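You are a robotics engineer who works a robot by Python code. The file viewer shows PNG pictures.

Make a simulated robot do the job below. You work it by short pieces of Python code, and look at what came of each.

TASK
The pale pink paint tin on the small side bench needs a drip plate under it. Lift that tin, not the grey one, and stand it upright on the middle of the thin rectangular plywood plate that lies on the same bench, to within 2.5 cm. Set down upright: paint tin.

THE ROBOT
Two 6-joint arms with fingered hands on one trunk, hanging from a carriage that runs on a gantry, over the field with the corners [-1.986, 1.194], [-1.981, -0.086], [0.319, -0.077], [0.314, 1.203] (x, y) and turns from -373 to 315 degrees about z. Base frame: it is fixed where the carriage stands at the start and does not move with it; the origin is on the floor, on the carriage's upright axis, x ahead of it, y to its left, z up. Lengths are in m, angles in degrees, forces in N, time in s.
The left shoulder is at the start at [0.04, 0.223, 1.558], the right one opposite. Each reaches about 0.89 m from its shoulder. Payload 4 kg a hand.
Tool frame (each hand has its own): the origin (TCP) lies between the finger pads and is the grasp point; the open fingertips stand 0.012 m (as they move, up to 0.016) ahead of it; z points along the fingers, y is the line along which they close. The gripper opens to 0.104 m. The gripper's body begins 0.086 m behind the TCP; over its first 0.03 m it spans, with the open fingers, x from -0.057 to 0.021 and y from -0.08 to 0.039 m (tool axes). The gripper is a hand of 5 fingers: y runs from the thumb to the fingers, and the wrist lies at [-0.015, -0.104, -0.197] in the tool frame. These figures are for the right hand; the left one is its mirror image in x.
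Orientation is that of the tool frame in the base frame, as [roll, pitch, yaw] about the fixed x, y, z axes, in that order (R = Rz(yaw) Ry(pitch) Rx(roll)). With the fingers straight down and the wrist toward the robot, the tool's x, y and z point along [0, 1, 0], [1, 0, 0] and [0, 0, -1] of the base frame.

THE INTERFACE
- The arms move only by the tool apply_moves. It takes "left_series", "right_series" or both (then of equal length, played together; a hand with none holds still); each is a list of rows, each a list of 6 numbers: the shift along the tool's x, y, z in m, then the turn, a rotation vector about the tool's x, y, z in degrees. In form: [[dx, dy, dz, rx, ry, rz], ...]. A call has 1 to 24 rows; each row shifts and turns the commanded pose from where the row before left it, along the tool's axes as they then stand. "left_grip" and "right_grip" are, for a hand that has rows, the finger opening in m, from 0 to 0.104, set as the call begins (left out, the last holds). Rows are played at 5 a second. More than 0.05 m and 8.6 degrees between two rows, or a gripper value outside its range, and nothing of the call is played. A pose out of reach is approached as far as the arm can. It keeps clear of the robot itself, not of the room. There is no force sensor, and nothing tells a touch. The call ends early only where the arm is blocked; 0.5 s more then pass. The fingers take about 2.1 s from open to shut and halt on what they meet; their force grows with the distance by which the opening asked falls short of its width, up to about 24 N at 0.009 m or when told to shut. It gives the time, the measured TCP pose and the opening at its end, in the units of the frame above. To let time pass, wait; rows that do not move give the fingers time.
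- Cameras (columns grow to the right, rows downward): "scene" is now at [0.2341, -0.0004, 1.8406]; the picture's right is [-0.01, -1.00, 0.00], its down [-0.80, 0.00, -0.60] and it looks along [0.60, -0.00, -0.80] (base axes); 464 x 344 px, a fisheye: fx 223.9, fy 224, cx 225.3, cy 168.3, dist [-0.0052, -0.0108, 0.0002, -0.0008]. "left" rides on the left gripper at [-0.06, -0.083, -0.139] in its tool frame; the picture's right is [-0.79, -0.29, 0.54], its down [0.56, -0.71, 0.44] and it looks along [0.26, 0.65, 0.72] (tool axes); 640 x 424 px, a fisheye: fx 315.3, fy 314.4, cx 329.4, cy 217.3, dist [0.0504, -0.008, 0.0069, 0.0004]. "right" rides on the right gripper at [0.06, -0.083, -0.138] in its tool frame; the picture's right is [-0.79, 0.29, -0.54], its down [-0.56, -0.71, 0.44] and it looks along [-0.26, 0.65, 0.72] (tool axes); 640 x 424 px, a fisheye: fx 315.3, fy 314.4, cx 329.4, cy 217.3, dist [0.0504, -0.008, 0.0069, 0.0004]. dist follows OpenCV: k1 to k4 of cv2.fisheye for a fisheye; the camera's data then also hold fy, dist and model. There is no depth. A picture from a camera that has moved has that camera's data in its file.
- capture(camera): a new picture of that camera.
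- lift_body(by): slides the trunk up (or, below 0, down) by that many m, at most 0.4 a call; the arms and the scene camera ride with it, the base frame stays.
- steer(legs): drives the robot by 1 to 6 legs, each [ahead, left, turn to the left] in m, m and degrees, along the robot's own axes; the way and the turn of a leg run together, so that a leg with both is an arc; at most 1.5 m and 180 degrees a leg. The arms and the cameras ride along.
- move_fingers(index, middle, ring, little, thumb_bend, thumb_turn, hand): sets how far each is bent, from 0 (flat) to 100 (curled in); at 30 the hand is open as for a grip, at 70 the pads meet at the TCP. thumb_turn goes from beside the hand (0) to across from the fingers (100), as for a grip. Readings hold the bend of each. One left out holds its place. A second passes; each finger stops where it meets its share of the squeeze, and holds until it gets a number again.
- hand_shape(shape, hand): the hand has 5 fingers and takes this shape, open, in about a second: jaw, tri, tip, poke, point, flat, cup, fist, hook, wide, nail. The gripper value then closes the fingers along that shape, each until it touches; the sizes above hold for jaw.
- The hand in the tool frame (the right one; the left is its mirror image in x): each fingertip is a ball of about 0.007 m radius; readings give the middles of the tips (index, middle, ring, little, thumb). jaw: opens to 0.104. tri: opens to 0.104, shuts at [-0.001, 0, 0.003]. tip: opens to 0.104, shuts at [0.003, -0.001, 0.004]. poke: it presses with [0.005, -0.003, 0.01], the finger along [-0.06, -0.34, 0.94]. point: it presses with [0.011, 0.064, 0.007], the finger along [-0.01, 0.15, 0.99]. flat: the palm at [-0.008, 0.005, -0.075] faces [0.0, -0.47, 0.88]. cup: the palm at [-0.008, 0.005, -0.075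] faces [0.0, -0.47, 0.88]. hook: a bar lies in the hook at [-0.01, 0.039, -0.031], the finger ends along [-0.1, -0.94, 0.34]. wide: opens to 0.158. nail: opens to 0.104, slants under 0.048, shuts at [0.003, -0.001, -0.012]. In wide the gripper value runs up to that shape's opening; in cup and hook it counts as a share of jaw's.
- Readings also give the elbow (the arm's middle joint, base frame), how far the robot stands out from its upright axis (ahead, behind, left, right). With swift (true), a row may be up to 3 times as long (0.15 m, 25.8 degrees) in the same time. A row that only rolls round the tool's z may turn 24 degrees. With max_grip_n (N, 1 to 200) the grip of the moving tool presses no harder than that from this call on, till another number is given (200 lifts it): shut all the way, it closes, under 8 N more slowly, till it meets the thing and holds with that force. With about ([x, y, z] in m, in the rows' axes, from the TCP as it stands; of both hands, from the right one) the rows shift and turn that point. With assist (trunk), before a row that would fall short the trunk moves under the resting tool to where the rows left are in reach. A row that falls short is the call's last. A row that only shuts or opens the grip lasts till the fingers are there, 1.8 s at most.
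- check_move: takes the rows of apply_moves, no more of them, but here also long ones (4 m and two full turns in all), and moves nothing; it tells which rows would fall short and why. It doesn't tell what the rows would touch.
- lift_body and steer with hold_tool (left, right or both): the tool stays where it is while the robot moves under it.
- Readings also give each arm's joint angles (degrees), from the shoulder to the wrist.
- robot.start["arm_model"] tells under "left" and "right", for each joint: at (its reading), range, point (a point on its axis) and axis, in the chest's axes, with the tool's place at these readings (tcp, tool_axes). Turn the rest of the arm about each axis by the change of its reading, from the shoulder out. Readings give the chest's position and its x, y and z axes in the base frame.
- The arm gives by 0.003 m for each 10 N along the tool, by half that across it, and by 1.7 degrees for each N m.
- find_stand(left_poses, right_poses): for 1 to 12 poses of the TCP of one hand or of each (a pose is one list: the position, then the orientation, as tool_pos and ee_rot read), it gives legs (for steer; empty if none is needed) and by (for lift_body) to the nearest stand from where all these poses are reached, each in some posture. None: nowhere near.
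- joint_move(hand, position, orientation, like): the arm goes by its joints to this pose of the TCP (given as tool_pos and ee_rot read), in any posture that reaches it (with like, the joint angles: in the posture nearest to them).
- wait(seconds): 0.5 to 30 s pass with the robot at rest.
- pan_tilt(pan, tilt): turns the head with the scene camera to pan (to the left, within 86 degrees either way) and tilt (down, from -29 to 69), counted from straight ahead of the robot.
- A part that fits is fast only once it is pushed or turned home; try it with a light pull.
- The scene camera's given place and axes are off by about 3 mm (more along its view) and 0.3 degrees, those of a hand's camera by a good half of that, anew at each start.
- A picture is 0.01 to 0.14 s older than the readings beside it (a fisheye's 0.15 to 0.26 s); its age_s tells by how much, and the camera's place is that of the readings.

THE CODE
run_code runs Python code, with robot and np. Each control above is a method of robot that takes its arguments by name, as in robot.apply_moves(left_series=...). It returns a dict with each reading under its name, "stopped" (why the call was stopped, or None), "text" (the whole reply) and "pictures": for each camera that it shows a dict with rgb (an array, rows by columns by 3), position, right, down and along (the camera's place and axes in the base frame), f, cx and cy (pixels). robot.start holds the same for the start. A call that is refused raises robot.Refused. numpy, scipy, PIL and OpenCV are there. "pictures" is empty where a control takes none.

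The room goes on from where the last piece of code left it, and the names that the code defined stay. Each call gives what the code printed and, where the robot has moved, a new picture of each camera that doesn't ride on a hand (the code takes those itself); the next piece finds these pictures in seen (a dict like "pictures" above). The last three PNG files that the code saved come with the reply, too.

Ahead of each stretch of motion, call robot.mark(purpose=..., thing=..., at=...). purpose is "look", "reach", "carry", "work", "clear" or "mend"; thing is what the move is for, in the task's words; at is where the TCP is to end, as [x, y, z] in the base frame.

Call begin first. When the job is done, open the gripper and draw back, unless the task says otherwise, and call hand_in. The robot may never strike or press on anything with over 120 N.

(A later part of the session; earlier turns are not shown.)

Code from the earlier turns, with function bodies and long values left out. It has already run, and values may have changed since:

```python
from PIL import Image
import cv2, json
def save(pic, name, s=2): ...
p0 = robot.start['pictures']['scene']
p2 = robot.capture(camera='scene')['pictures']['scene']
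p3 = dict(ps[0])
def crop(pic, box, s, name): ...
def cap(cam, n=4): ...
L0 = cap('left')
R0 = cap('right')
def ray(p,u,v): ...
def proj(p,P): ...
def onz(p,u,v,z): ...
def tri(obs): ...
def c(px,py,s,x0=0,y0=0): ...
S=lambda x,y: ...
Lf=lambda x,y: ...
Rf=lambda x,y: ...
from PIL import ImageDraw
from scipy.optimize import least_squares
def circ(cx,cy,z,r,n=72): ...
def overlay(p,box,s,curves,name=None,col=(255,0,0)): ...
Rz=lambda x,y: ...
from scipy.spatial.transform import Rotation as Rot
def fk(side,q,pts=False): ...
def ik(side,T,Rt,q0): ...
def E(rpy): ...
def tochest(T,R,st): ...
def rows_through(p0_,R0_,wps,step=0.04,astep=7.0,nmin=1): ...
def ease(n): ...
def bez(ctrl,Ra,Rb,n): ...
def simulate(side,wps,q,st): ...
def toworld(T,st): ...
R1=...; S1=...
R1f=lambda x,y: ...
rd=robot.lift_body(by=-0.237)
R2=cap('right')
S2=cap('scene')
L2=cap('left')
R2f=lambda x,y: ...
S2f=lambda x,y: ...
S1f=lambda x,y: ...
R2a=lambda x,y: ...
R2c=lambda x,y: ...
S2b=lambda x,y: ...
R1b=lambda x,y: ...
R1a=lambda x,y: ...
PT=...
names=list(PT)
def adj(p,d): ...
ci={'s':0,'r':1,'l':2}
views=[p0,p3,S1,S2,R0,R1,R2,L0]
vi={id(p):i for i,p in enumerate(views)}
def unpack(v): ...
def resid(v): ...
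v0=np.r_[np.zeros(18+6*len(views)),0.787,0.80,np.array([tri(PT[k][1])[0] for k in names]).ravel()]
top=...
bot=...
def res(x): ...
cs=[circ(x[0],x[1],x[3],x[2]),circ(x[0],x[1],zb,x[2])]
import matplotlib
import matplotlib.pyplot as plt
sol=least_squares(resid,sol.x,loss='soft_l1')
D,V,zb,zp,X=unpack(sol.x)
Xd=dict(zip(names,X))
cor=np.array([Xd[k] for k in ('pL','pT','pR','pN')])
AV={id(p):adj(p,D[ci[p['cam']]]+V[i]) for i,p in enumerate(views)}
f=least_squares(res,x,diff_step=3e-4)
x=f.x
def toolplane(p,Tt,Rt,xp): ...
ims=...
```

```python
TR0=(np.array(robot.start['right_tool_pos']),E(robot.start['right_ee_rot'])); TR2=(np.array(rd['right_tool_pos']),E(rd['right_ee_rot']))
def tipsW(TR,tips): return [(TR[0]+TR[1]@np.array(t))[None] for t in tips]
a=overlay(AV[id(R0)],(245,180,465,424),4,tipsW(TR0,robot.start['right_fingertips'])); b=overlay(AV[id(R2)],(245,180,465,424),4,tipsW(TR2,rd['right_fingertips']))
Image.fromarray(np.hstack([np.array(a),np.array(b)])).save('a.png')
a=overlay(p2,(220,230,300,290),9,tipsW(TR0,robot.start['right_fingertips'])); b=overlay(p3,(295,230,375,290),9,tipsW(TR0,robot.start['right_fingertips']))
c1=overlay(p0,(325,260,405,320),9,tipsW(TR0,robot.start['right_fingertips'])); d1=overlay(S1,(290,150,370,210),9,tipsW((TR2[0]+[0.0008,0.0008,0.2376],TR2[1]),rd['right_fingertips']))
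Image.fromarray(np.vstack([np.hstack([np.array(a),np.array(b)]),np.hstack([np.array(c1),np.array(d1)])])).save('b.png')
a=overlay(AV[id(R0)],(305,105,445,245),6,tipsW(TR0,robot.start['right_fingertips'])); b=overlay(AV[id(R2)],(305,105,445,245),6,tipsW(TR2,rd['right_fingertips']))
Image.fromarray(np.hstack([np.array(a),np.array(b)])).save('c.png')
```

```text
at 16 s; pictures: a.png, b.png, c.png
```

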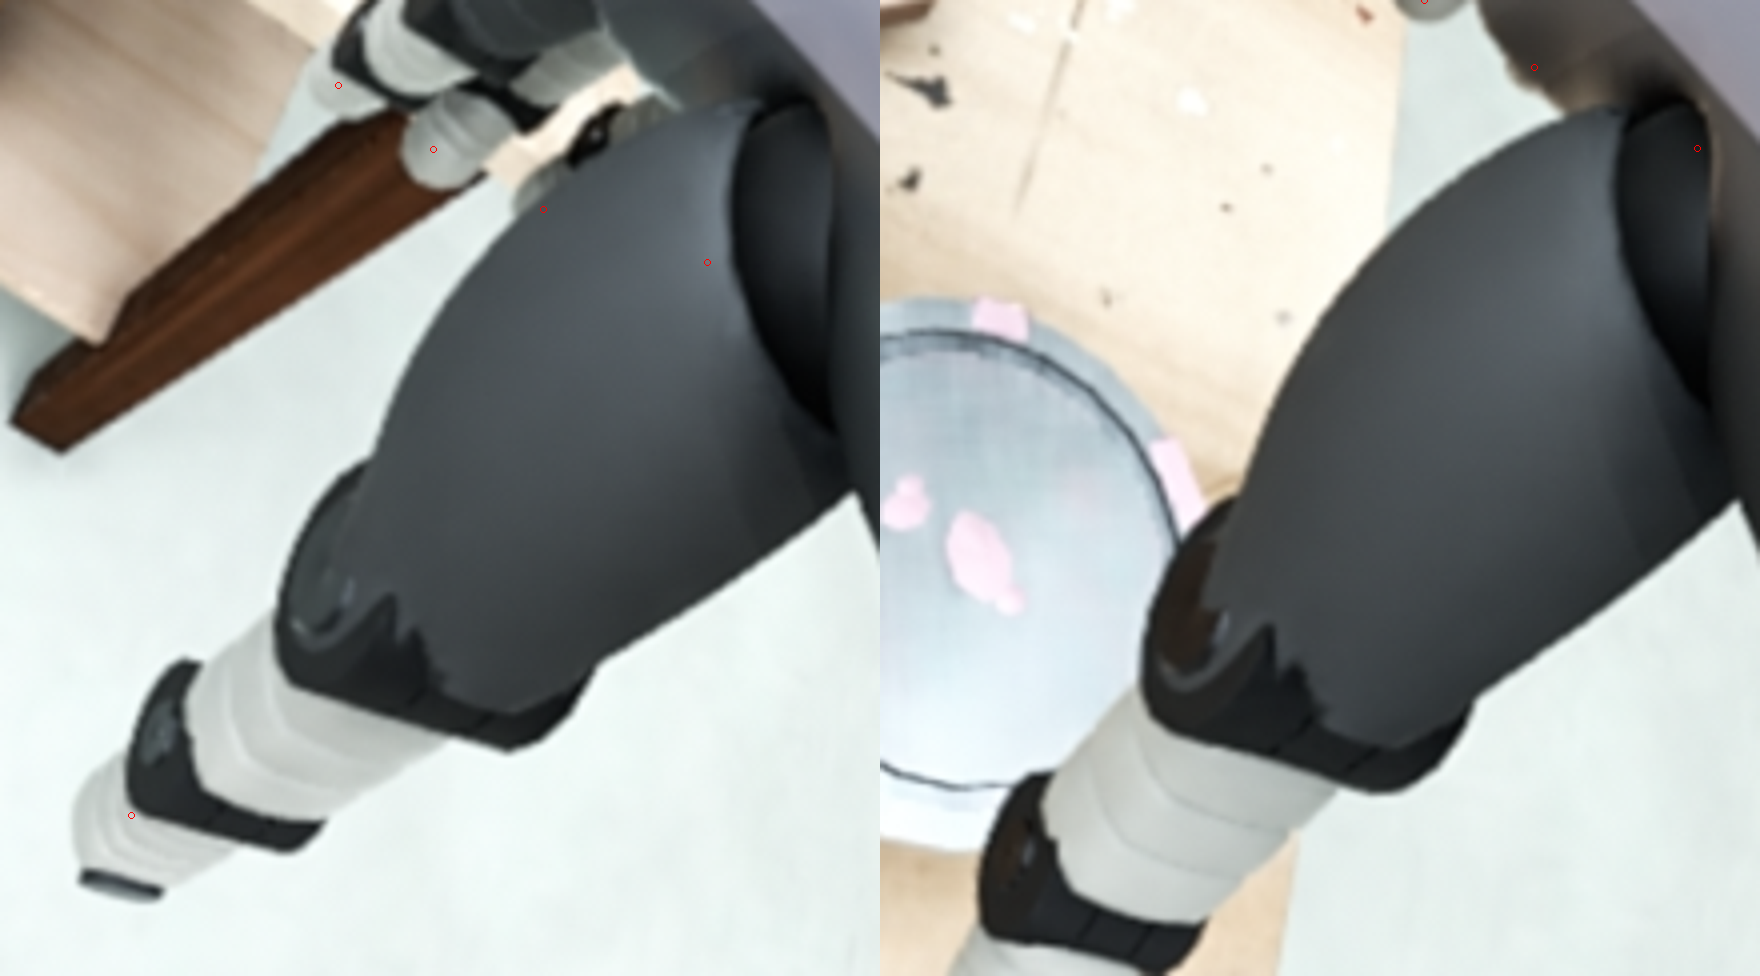

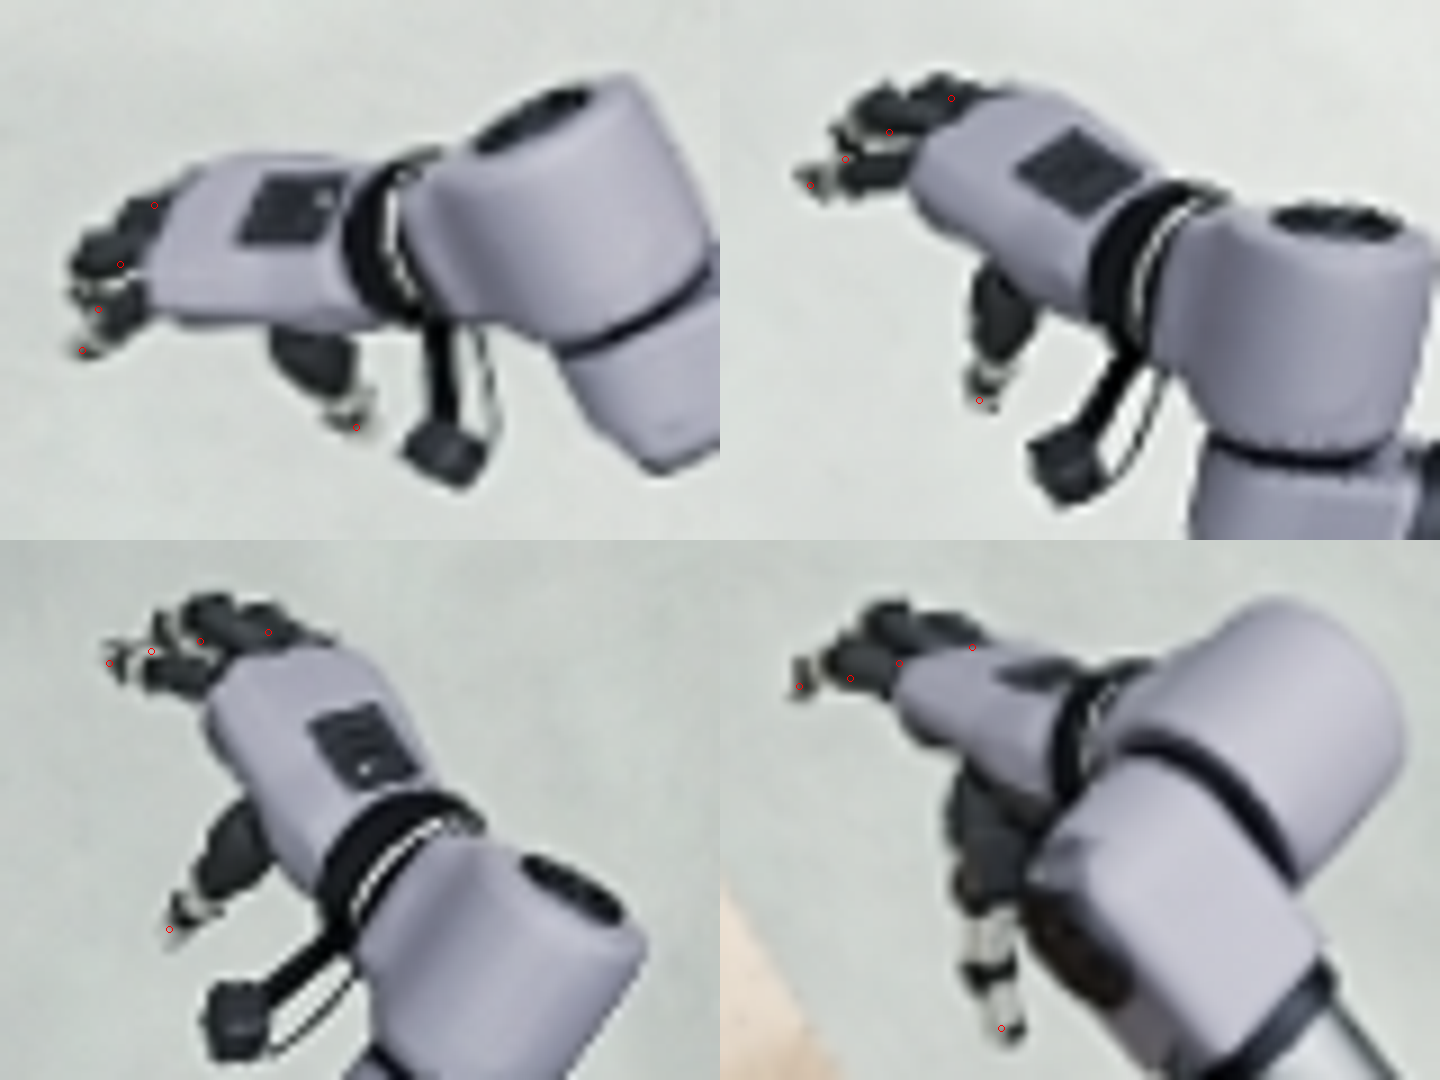

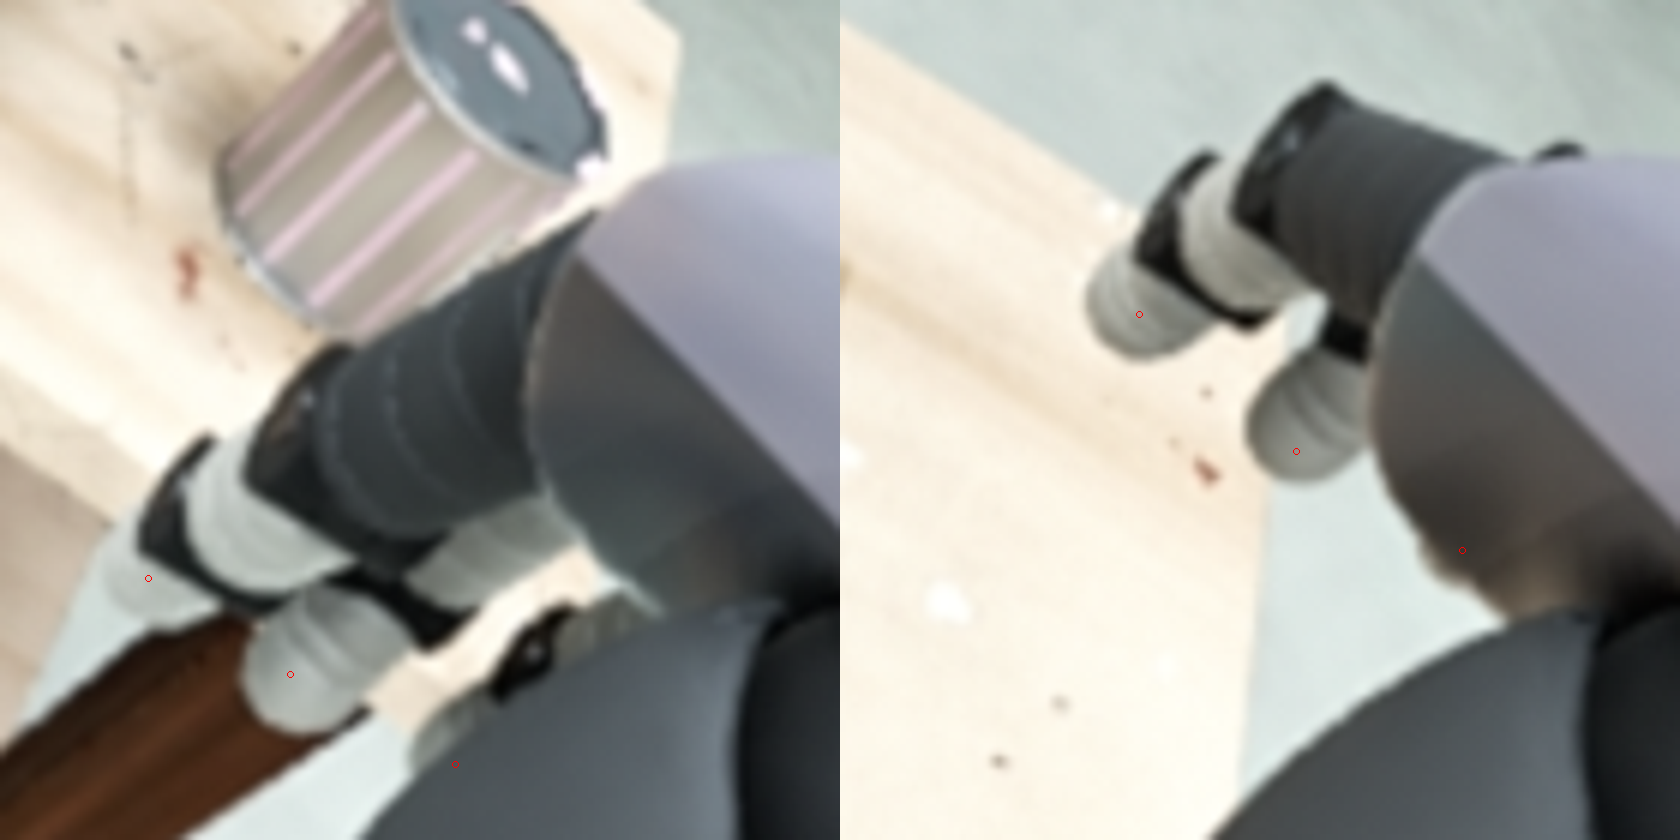

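```python
def intool(p,TR,u,v,xp):
    o,d=ray(p,u,v); o=TR[1].T@(o-TR[0]); d=TR[1].T@d; return o+d*(xp-o[0])/d[0]
for nm,p,TR,pts in (('jaw',R0,TR0,dict(IP=(226,757),MCP=(437,607),CMC=(735,270))),('wide',R2,TR2,dict(IP=(215,875),MCP=(428,645),CMC=(735,270)))):
    for k,q in pts.items():
        print(nm,k,[intool(AV[id(p)],TR,*c(*q,4,245,180),xp) for xp in (-0.004,0,0.004)])
TS1=(TR2[0]+[0.0008,0.0008,0.2376],TR2[1])
for k,q in dict(tip=(283,488),IP=(270,432),MCP=(265,350)).items(): print(k,[intool(AV[id(S1)],TS1,*c(*q,9,290,150),xp) for xp in (-0.004,0,0.004)])
print('index')
for nm,p,TR,pts in (('jaw',R0,TR0,dict(DIP=(222,525),PIP=(350,465))),('wide',R2,TR2,dict(DIP=(372,243),PIP=(480,190)))):
    for k,q in pts.items():
        print(nm,k,[intool(AV[id(p)],TR,*c(*q,6,305,105),xp) for xp in (0.010,0.012,0.014)])
```

```text
jaw IP [array([-0.004 , -0.0503, -0.008 ]), array([-0.    , -0.0524, -0.0164]), array([ 0.004 , -0.0545, -0.0248])]
jaw MCP [array([-0.004 , -0.0363, -0.042 ]), array([ 0.    , -0.0392, -0.0482]), array([ 0.004 , -0.0422, -0.0544])]
jaw CMC [array([-0.004 , -0.0093, -0.0764]), array([ 0.    , -0.014 , -0.0805]), array([ 0.004 , -0.0186, -0.0845])]
wide IP [array([-0.004 , -0.0631, -0.0147]), array([ 0.    , -0.0643, -0.0226]), array([ 0.004 , -0.0655, -0.0304])]
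wide MCP [array([-0.004 , -0.0391, -0.0416]), array([ 0.    , -0.0418, -0.0478]), array([ 0.004 , -0.0445, -0.054 ])]
wide CMC [array([-0.004 , -0.008 , -0.0756]), array([-0.    , -0.0126, -0.0797]), array([ 0.004 , -0.0173, -0.0837])]
tip [array([-0.004 , -0.0832, -0.0069]), array([ 0.    , -0.0861, -0.0132]), array([ 0.004 , -0.089 , -0.0194])]
IP [array([-0.004 , -0.0635, -0.0163]), array([ 0.    , -0.0666, -0.0224]), array([ 0.004 , -0.0697, -0.0286])]
MCP [array([-0.004 , -0.0411, -0.039 ]), array([ 0.    , -0.0444, -0.0449]), array([ 0.004 , -0.0477, -0.0509])]
index
jaw DIP [array([ 0.01  ,  0.0591, -0.0087]), array([ 0.012 ,  0.0534, -0.014 ]), array([ 0.014 ,  0.0476, -0.0193])]
jaw PIP [array([ 0.01  ,  0.0486, -0.0343]), array([ 0.012 ,  0.0433, -0.0386]), array([ 0.014 ,  0.038 , -0.0429])]
wide DIP [array([ 0.01  ,  0.102 , -0.0203]), array([ 0.012 ,  0.0946, -0.0251]), array([ 0.014 ,  0.0872, -0.03  ])]
wide PIP [array([ 0.01  ,  0.0882, -0.0431]), array([ 0.012 ,  0.0814, -0.047 ]), array([ 0.014 ,  0.0746, -0.0509])]
at 16 s; pictures: none, as the robot has not moved
```

```python
Rg=E([180,0,82.4])@Rot.from_euler('x',6,degrees=True).as_matrix()
off=np.array([-0.006,0.0155,-0.0224])
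tintop=np.array([0.8416,-0.511,0.8965]); Tg=tintop-Rg@off
pmid=np.array([1.0665,-0.356]); Tpl=np.array([*pmid,0.8965+0.014])-Rg@off
print(Tg,Tpl)
STn=[0.305,-0.0613,5.2,1.3213]
simulate('right',[(Tg,Rg),(Tg+[0,0,0.05],Rg),(Tpl+[0,0,0.04],Rg),(Tpl,Rg),(Tpl+[0,0,0.1],Rg)],rd['right_joint angles'],STn)
Tn,Rn=np.array(rd['right_tool_pos']),E(rd['right_ee_rot'])
w=bez([Tn,Tg+[0.007,0,0.07],Tg+[0.005,0,0.02],Tg],Rn,Rg,8)
rows=rows_through(Tn,Rn,w)
ck=robot.check_move(right_series=rows)['text']; print(ck)
if 'every row is in reach' in ck:
    robot.mark(purpose="reach", thing="pale pink paint tin", at=[float(v) for v in Tg])
    rd=robot.apply_moves(right_series=rows); print(rd['stopped'],rd['right_tool_pos'],rd['right_ee_rot'],rd['right_fingertips'],rd['chest position'])
    R3=cap('right'); S3=cap('scene')
    A=lambda p,k: adj(p,D[ci[k]])
    cs=[circ(tintop[0],tintop[1],tintop[2],0.0559),circ(tintop[0],tintop[1],zb,0.0559)]
    overlay(A(R3,'r'),(0,0,640,424),2,cs,'a.png'); overlay(A(S3,'s'),(260,155,360,245),10,cs,'b.png')
```

```text
[ 0.8248 -0.5027  0.8758] [ 1.0497 -0.3477  0.8898]
[ 0.825 -0.503  0.876] [  2.  37.   0.  99.  28. -69.  19.] 0.0 [ 0.42 -0.48  1.05]
[ 0.825 -0.503  0.926] [  2.  43.   0. 105.  32. -75.  23.] 0.0 [ 0.43 -0.51  1.07]
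[ 1.05  -0.348  0.93 ] [ 52.   6.   0.  43.  -1. -65.   9.] 0.0 [ 0.65 -0.29  1.13]
[ 1.05  -0.348  0.89 ] [ 53.   6.   0.  34.  -1. -56.   9.] 0.0 [ 0.66 -0.29  1.14]
[ 1.05  -0.348  0.99 ] [ 53.   7.   0.  52.  -1. -74.   9.] 0.0 [ 0.66 -0.29  1.14]
every row is in reach
right fingertips at the last pose, as now bent (base frame): [[0.912, -0.5, 0.883], [0.91, -0.524, 0.882], [0.907, -0.548, 0.885], [0.895, -0.572, 0.904], [0.744, -0.492, 0.897]]
None [0.8328, -0.5041, 0.8855] [-177.8, 0.3, 82.6] [[0.0147, 0.0893, -0.0202], [-0.0095, 0.0921, -0.0222], [-0.0339, 0.0867, -0.0218], [-0.0593, 0.0751, -0.0366], [0.0002, -0.084, -0.0134]] [0.3066, -0.0635, 1.3208]
at 19 s; pictures: scene, a.png, b.png
```

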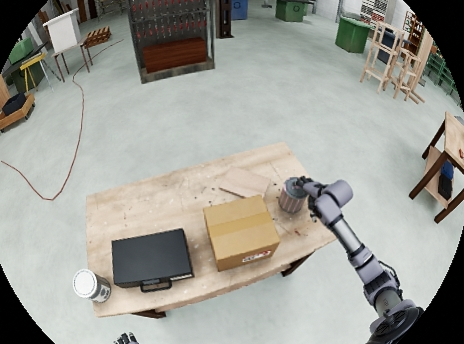

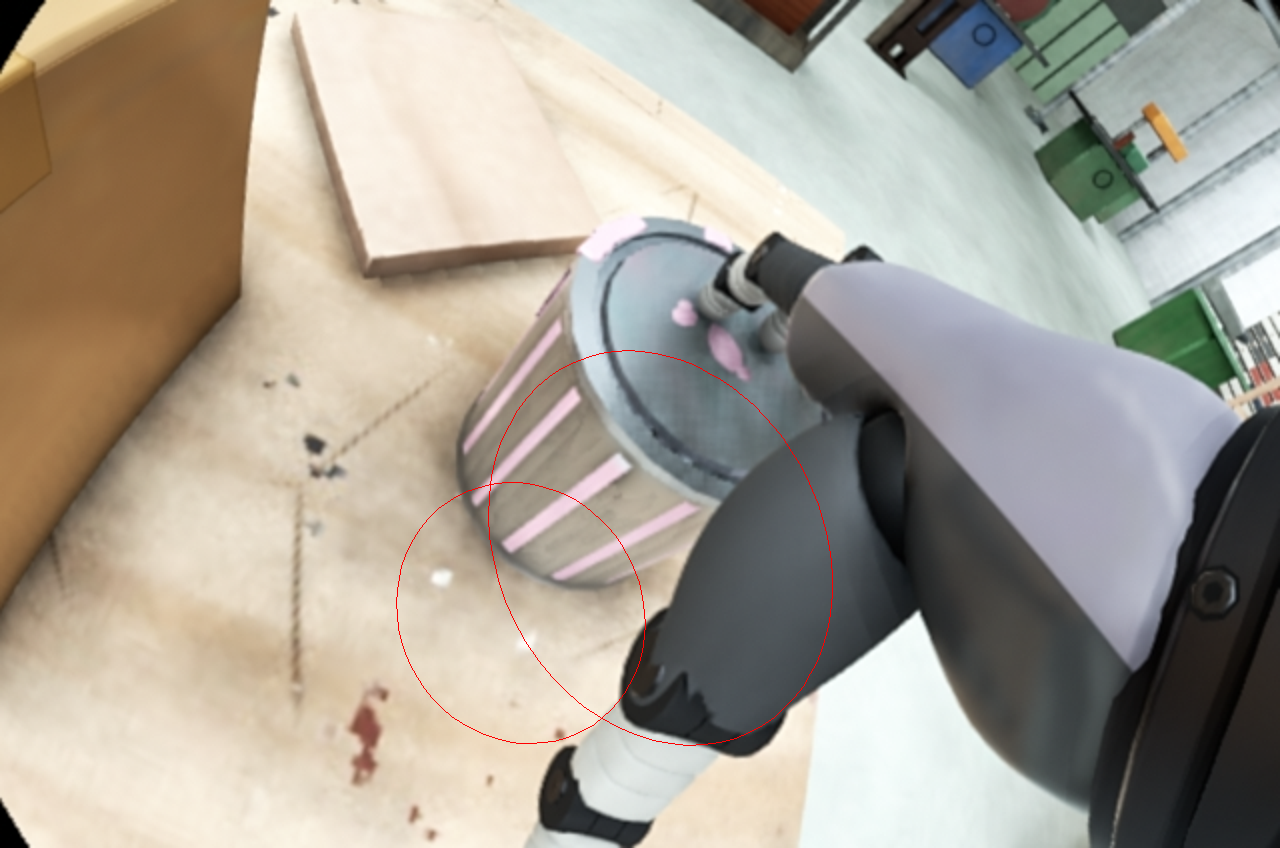

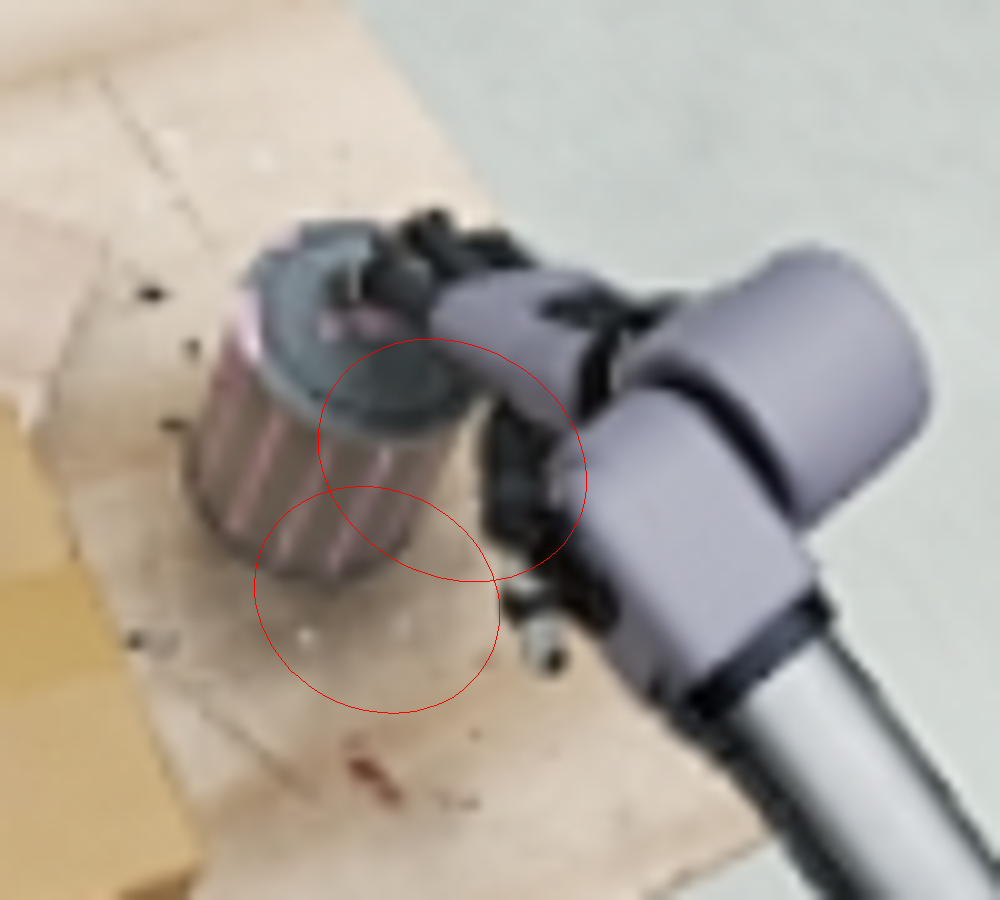

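```python
print(rd['text'])
print(np.round(rows,4))
R3=cap('right'); S3=cap('scene'); AR3=A(R3,'r'); AS3=A(S3,'s')
R3f=lambda x,y:(AR3,)+c(x,y,2)
S3b=lambda x,y:(AS3,)+c(x,y,10,260,155)
top3=[R3f(*q) for q in [(571,290),(575,340),(600,410),(640,465),(715,505),(650,217),(700,225),(590,240)]]+[S3b(*q) for q in [(340,220),(250,280),(265,365),(340,430),(410,443),(470,410)]]
bot3=[R3f(*q) for q in [(457,460),(475,515),(520,565),(590,588),(470,410)]]+[S3b(*q) for q in [(183,470),(230,555),(320,587),(390,560)]]
def tcirc(x,h,n=1500):
    Rr=Rot.from_rotvec([x[3],x[4],0]).as_matrix(); return circ(0,0,h,0.0559,n)@Rr.T+x[:3]
def fit_tin(top,bot,x0):
    def res(x):
        out=[]
        for pts,h in ((top,0.1142),(bot,0.002)):
            C=tcirc(x,h)
            for p,u,v in pts:
                uv=proj(p,C); out.append(np.min(np.hypot(uv[:,0]-u,uv[:,1]-v)))
        return out
    f=least_squares(lambda y:res(y-1),np.array(x0)+1,diff_step=3e-4); return f.x-1,f.fun
x3,r3=fit_tin(top3,bot3,[0.91,-0.51,0.782,0,0]); print(x3[:3],np.degrees(x3[3:]),np.round(r3,1))
Tn,Rn=np.array(rd['right_tool_pos']),E(rd['right_ee_rot'])
print([Tn+Rn@np.array(t) for t in rd['right_fingertips']])
overlay(AR3,(0,0,640,424),2,[tcirc(x3,0.1142),tcirc(x3,0),np.vstack([cor,cor[:1]])]+[Xd[k][None] for k in ('spot1','spot2','stain')]+tipsW((Tn,Rn),rd['right_fingertips']),'a.png')
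```

```text
clock: 18.6
left_tool_pos: [0.5192, 0.2403, 0.83]
left_ee_rot: [170.1, -15.6, 110.9]
left_gripper_width: 0.104
left_shape: jaw
left_bend: [30.0, 30.0, 30.0, 30.0, 30.0, 98.0]
left_fingertips: [[-0.0114, 0.0578, 0.0027], [0.0101, 0.0583, 0.0036], [0.032, 0.0582, -0.0003], [0.0548, 0.0544, -0.0184], [-0.0006, -0.0593, 0.0012]]
left_joint angles: [-46.1, 17.0, 0.0, 137.5, 154.2, 56.2, -147.1]
left_elbow: [0.0975, 0.2437, 1.0697]
right_tool_pos: [0.8328, -0.5041, 0.8855]
right_ee_rot: [-177.8, 0.3, 82.6]
right_gripper_width: 0.1577
right_shape: wide
right_bend: [8.0, 9.0, 9.0, 0.0, 0.0, 96.0]
right_fingertips: [[0.0147, 0.0893, -0.0202], [-0.0095, 0.0921, -0.0222], [-0.0339, 0.0867, -0.0218], [-0.0593, 0.0751, -0.0366], [0.0002, -0.084, -0.0134]]
right_joint angles: [0.5, 38.0, 0.0, 100.4, 26.6, -65.8, 20.6]
right_elbow: [0.4178, -0.4881, 1.0491]
right joints allow a turn about the tool's z of: [120.0, -110.0]
trunk travel left (down, up): [-0.494, 0.306]
robot x, y, heading: [0.3034, -0.0595, 5.2]
stands out: [0.588, 0.247, 0.385, 0.573]
chest position: [0.3066, -0.0635, 1.3208]
chest axes: [[0.9959, 0.0906, 0.0011], [-0.0906, 0.9959, -0.0012], [-0.0012, 0.0011, 1.0]]
head pan, tilt: [-24.9, 50.1]
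[[-0.0003 -0.0025  0.0088  0.4892 -0.0163  0.0009]
 [-0.0004 -0.003   0.0128  0.7002 -0.0233  0.0012]
 [-0.0004 -0.0028  0.0159  0.8616 -0.0287  0.0015]
 [-0.0004 -0.0021  0.0177  0.949  -0.0316  0.0017]
 [-0.0003 -0.0014  0.0177  0.949  -0.0316  0.0017]
 [-0.0003 -0.0009  0.0161  0.8616 -0.0287  0.0015]
 [-0.0003 -0.0008  0.0131  0.7002 -0.0233  0.0012]
 [-0.0002 -0.0009  0.0091  0.4892 -0.0163  0.0009]]
[ 0.9113 -0.5098  0.7832] [ 0.0133 -1.5007] [0.4 1.4 0.3 2.1 1.3 0.3 0.1 1.2 0.5 0.8 1.2 0.6 0.1 0.5 0.9 0.6 0.6 0.5
 0.3 0.1 0.5 0.8 0.5]
[array([ 0.924 , -0.501 ,  0.9022]), array([ 0.9237, -0.5254,  0.9042]), array([ 0.9152, -0.5489,  0.9041]), array([ 0.901 , -0.5726,  0.9195]), array([ 0.7501, -0.4931,  0.9021])]
at 19 s; pictures: a.png
```

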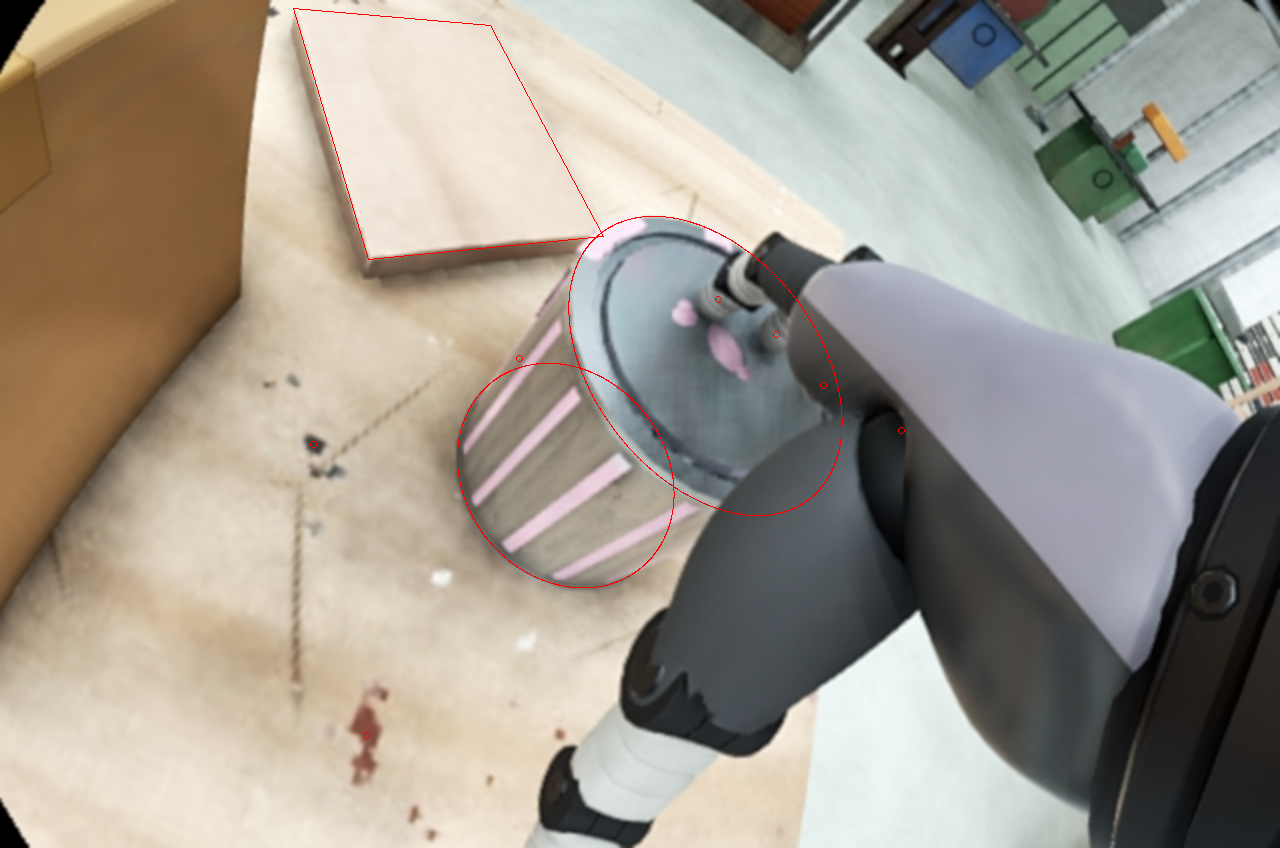

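```python
tintop=np.array([0.910,-0.510,0.8965]); Tg2=tintop-Rg@off
Th=Tg2+[0.005,0,0.04]
w=[(Tg+[0,0,0.014],Rg),(Tg+[0.002,0,0.03],Rg),(Tg+[0.012,0,0.043],Rg),(Tg+[0.032,0.0003,0.048],Rg),(Tg+[0.053,0.0006,0.047],Rg),(Th+[-0.005,0,0.003],Rg),(Th,Rg)]
rows=rows_through(Tg,Rg,w)
robot.mark(purpose="mend", thing="pale pink paint tin", at=[float(v) for v in Th])
rd=robot.apply_moves(right_series=rows); print(rd['stopped'],Th,rd['right_tool_pos'],rd['right_ee_rot'],rd['right_fingertips'],rd['right_bend'],rd['chest position'])
R4=cap('right'); S4=cap('scene'); AR4=A(R4,'r'); AS4=A(S4,'s')
cs=[circ(tintop[0],tintop[1],tintop[2],0.0559),circ(tintop[0],tintop[1],zb,0.0559)]
overlay(AR4,(0,0,640,424),2,cs+[np.vstack([cor,cor[:1]])]+[Xd[k][None] for k in ('spot1','spot2','stain')],'a.png'); overlay(AS4,(250,140,350,230),10,cs,'b.png')
```

```text
None [ 0.8982 -0.5017  0.9158] [0.8997, -0.5027, 0.9151] [-174.2, 0.0, 82.5] [[0.0145, 0.0848, -0.0171], [-0.0097, 0.0857, -0.0159], [-0.0343, 0.0865, -0.019], [-0.0589, 0.0766, -0.038], [0.0002, -0.084, -0.0134]] [12.0, 14.0, 10.0, 0.0, 0.0, 96.0] [0.304, -0.0618, 1.3207]
at 21 s; pictures: scene, a.png, b.png
```

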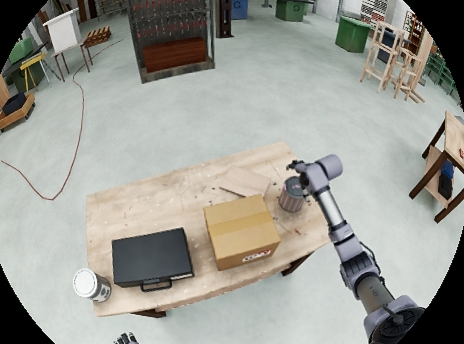

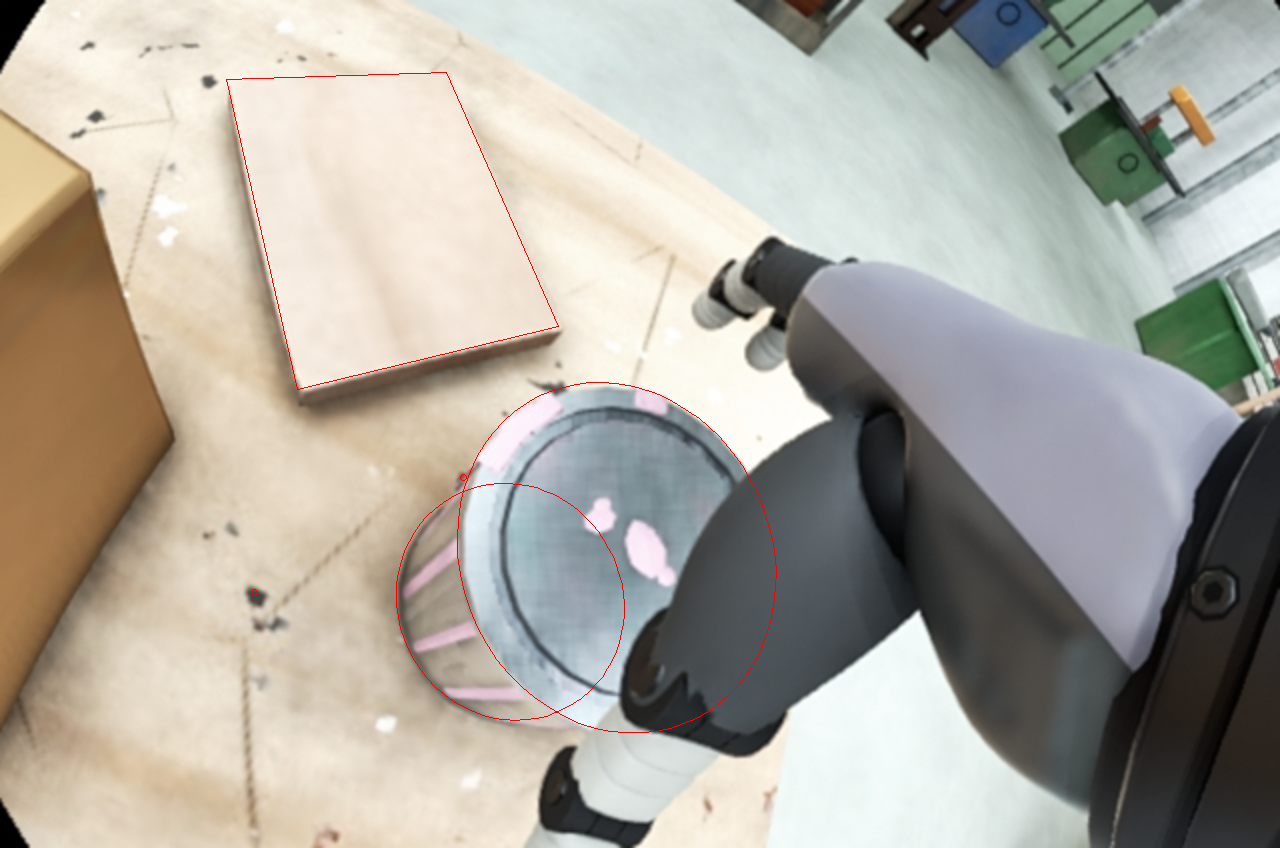

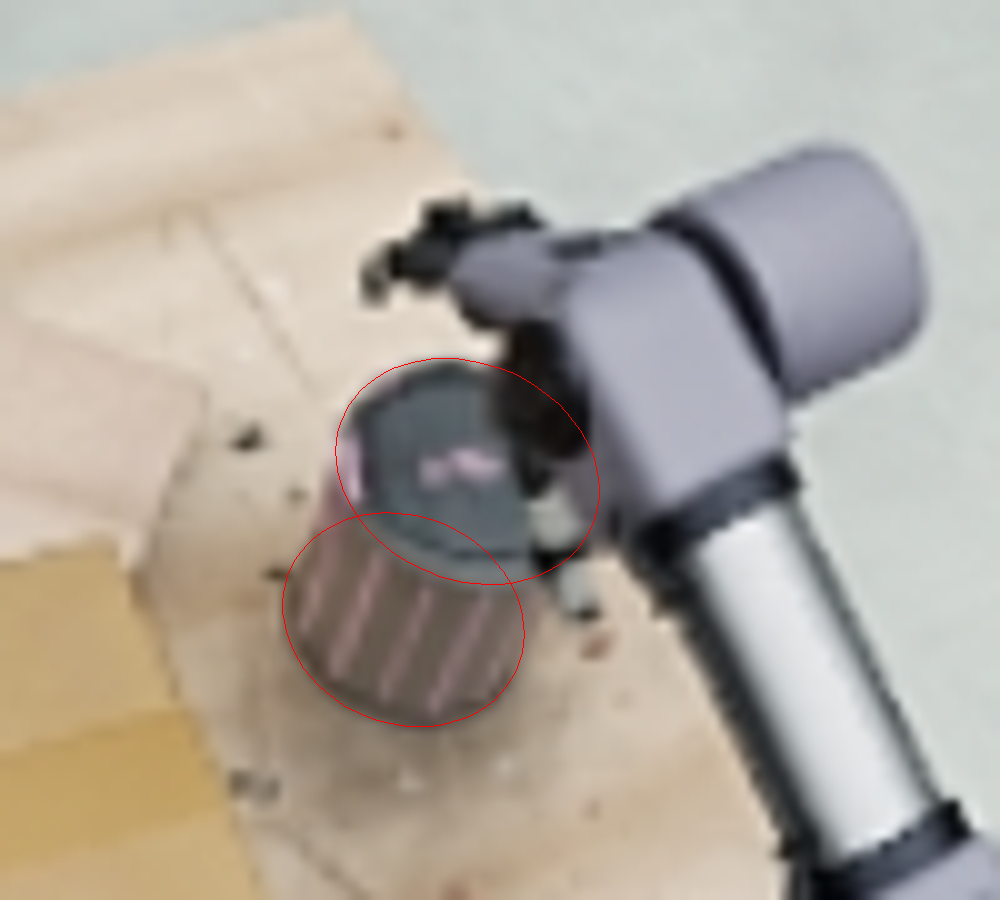

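```python
tintop=np.array([0.9092,-0.5108,0.8965]); Tg2=tintop-Rg@off
Tn=np.array(rd['right_tool_pos']); dT=Tg2-Tn; print(dT)
w=[(Tn+dT*np.array(s),Rg) for s in ((0,0.2,0.2),(0.15,0.5,0.5),(0.55,0.8,0.8),(1,1,1))]
rows=rows_through(Tn,Rg,w)
robot.mark(purpose="reach", thing="pale pink paint tin", at=[float(v) for v in Tg2])
rd=robot.apply_moves(right_series=rows); print(rd['stopped'],Tg2,rd['right_tool_pos'],rd['right_ee_rot'],rd['right_fingertips'],rd['right_bend'])
def look(tag,cs):
    Rr=A(cap('right'),'r'); Ss=A(cap('scene'),'s')
    Tn,Rn=np.array(rd['right_tool_pos']),E(rd['right_ee_rot'])
    overlay(Rr,(0,0,640,424),2,cs+tipsW((Tn,Rn),rd['right_fingertips']),'a.png'); overlay(Ss,(200,120,350,235),8,cs,'b.png')
    return Rr,Ss
cs=[circ(tintop[0],tintop[1],tintop[2],0.0559),circ(tintop[0],tintop[1],zb,0.0559)]
AR5,AS5=look('5',cs)
```

```text
[-0.0073  0.0002 -0.0393]
None [ 0.8924 -0.5025  0.8758] [0.8904, -0.5013, 0.8758] [-174.2, 0.0, 82.5] [[0.0145, 0.0848, -0.0171], [-0.0097, 0.0857, -0.0159], [-0.0343, 0.0865, -0.019], [-0.0589, 0.0766, -0.038], [0.0002, -0.084, -0.0134]] [12.0, 14.0, 10.0, 0.0, 0.0, 96.0]
at 22 s; pictures: scene, a.png, b.png
```

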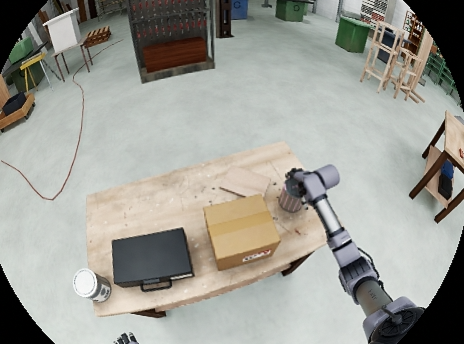

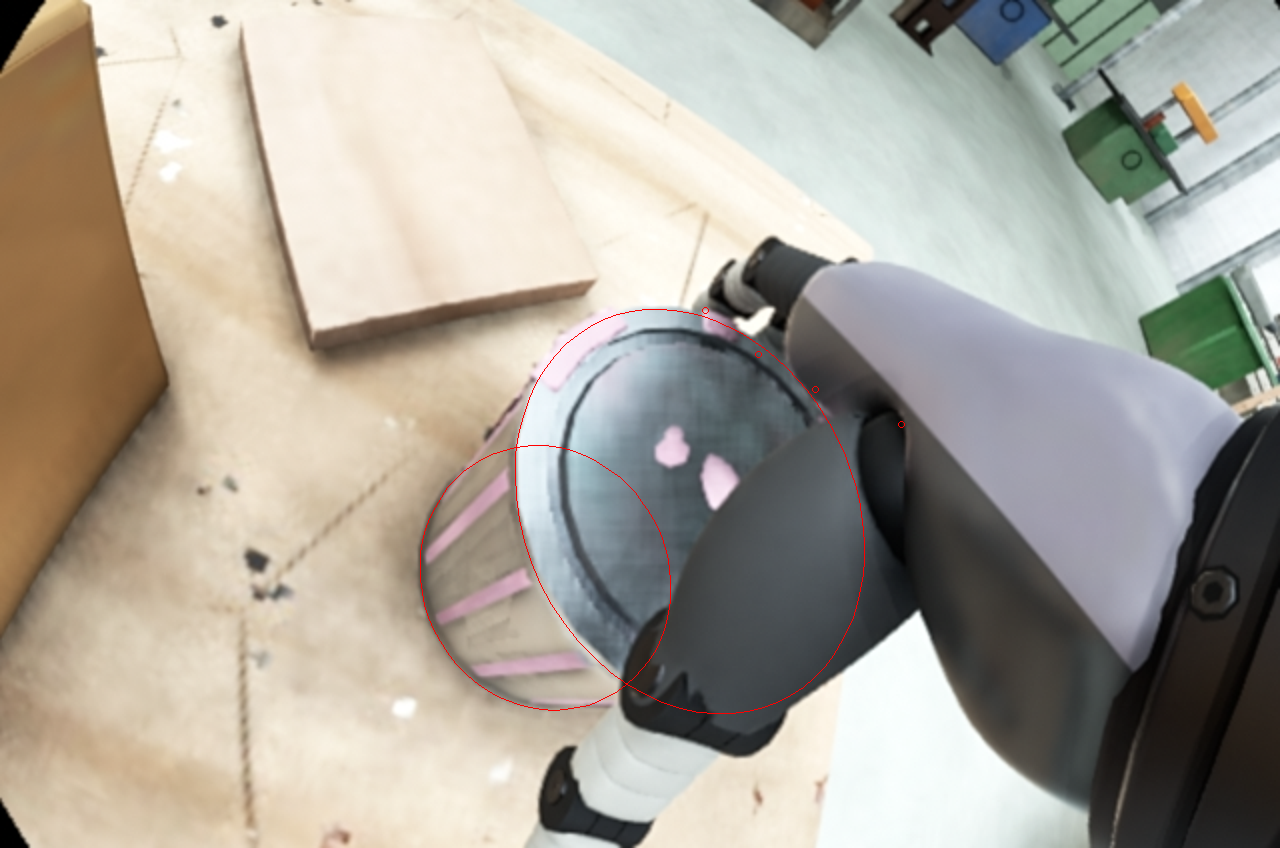

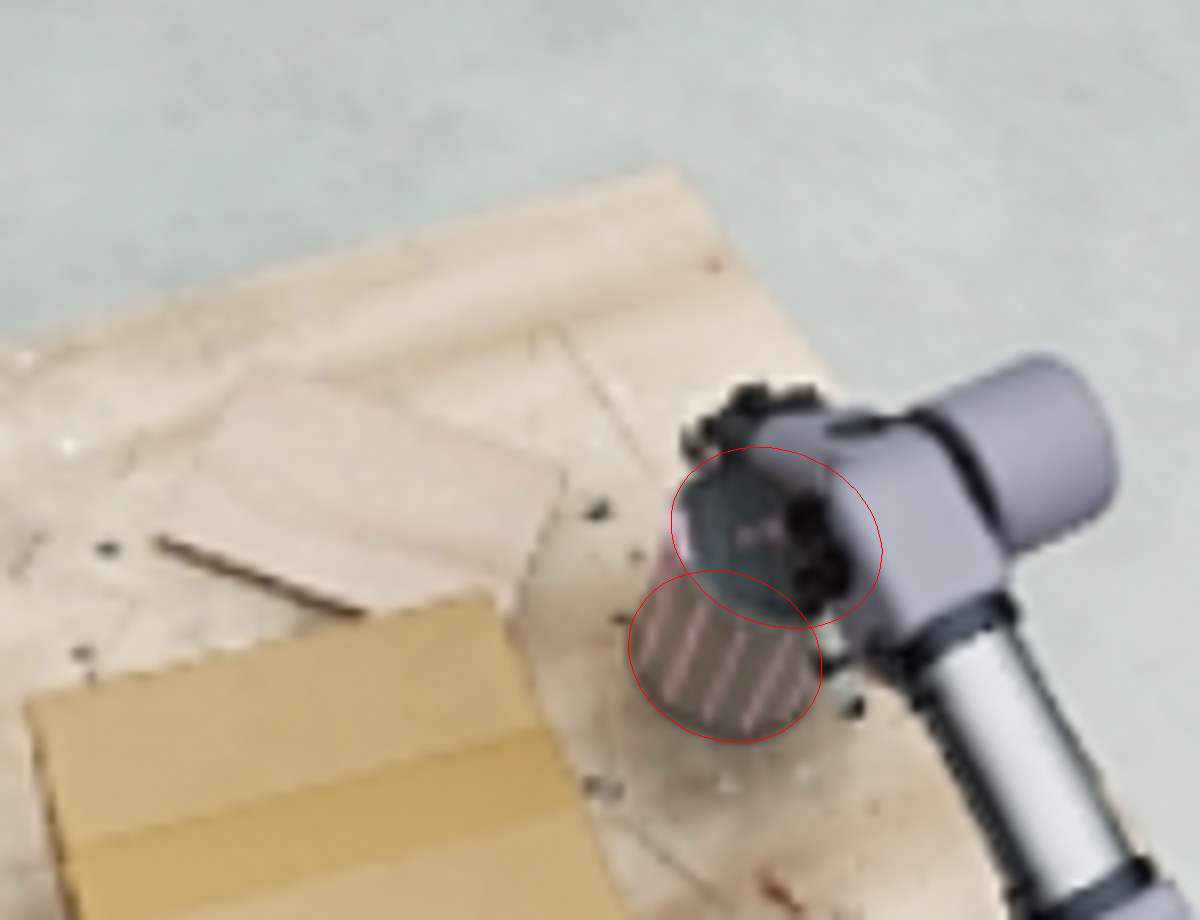

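```python
robot.mark(purpose="reach", thing="pale pink paint tin", at=[float(v) for v in Tg2])
rd=robot.move_fingers(index=70,middle=70,ring=70,thumb_bend=70,hand='right')
print(rd['clock'],rd['stopped'],rd['right_tool_pos'],rd['right_ee_rot'],rd['right_fingertips'],rd['right_bend'],rd['right_gripper_width'])
AR6,AS6=look('6',cs)
r_=robot.capture(camera='right'); print({k:v for k,v in r_.items() if k.startswith('right') or k=='clock'})
```

```text
23.6 None [0.8924, -0.5029, 0.8776] [-174.7, 0.1, 82.6] [[0.0136, 0.0833, -0.0119], [-0.0095, 0.0769, -0.0047], [-0.0321, 0.069, -0.0071], [-0.0608, 0.0759, -0.0373], [0.0067, -0.0519, 0.005]] [12.0, 21.0, 23.0, 0.0, 1.0, 94.0] 0.1205
{}
at 24 s; pictures: scene, a.png, b.png
```

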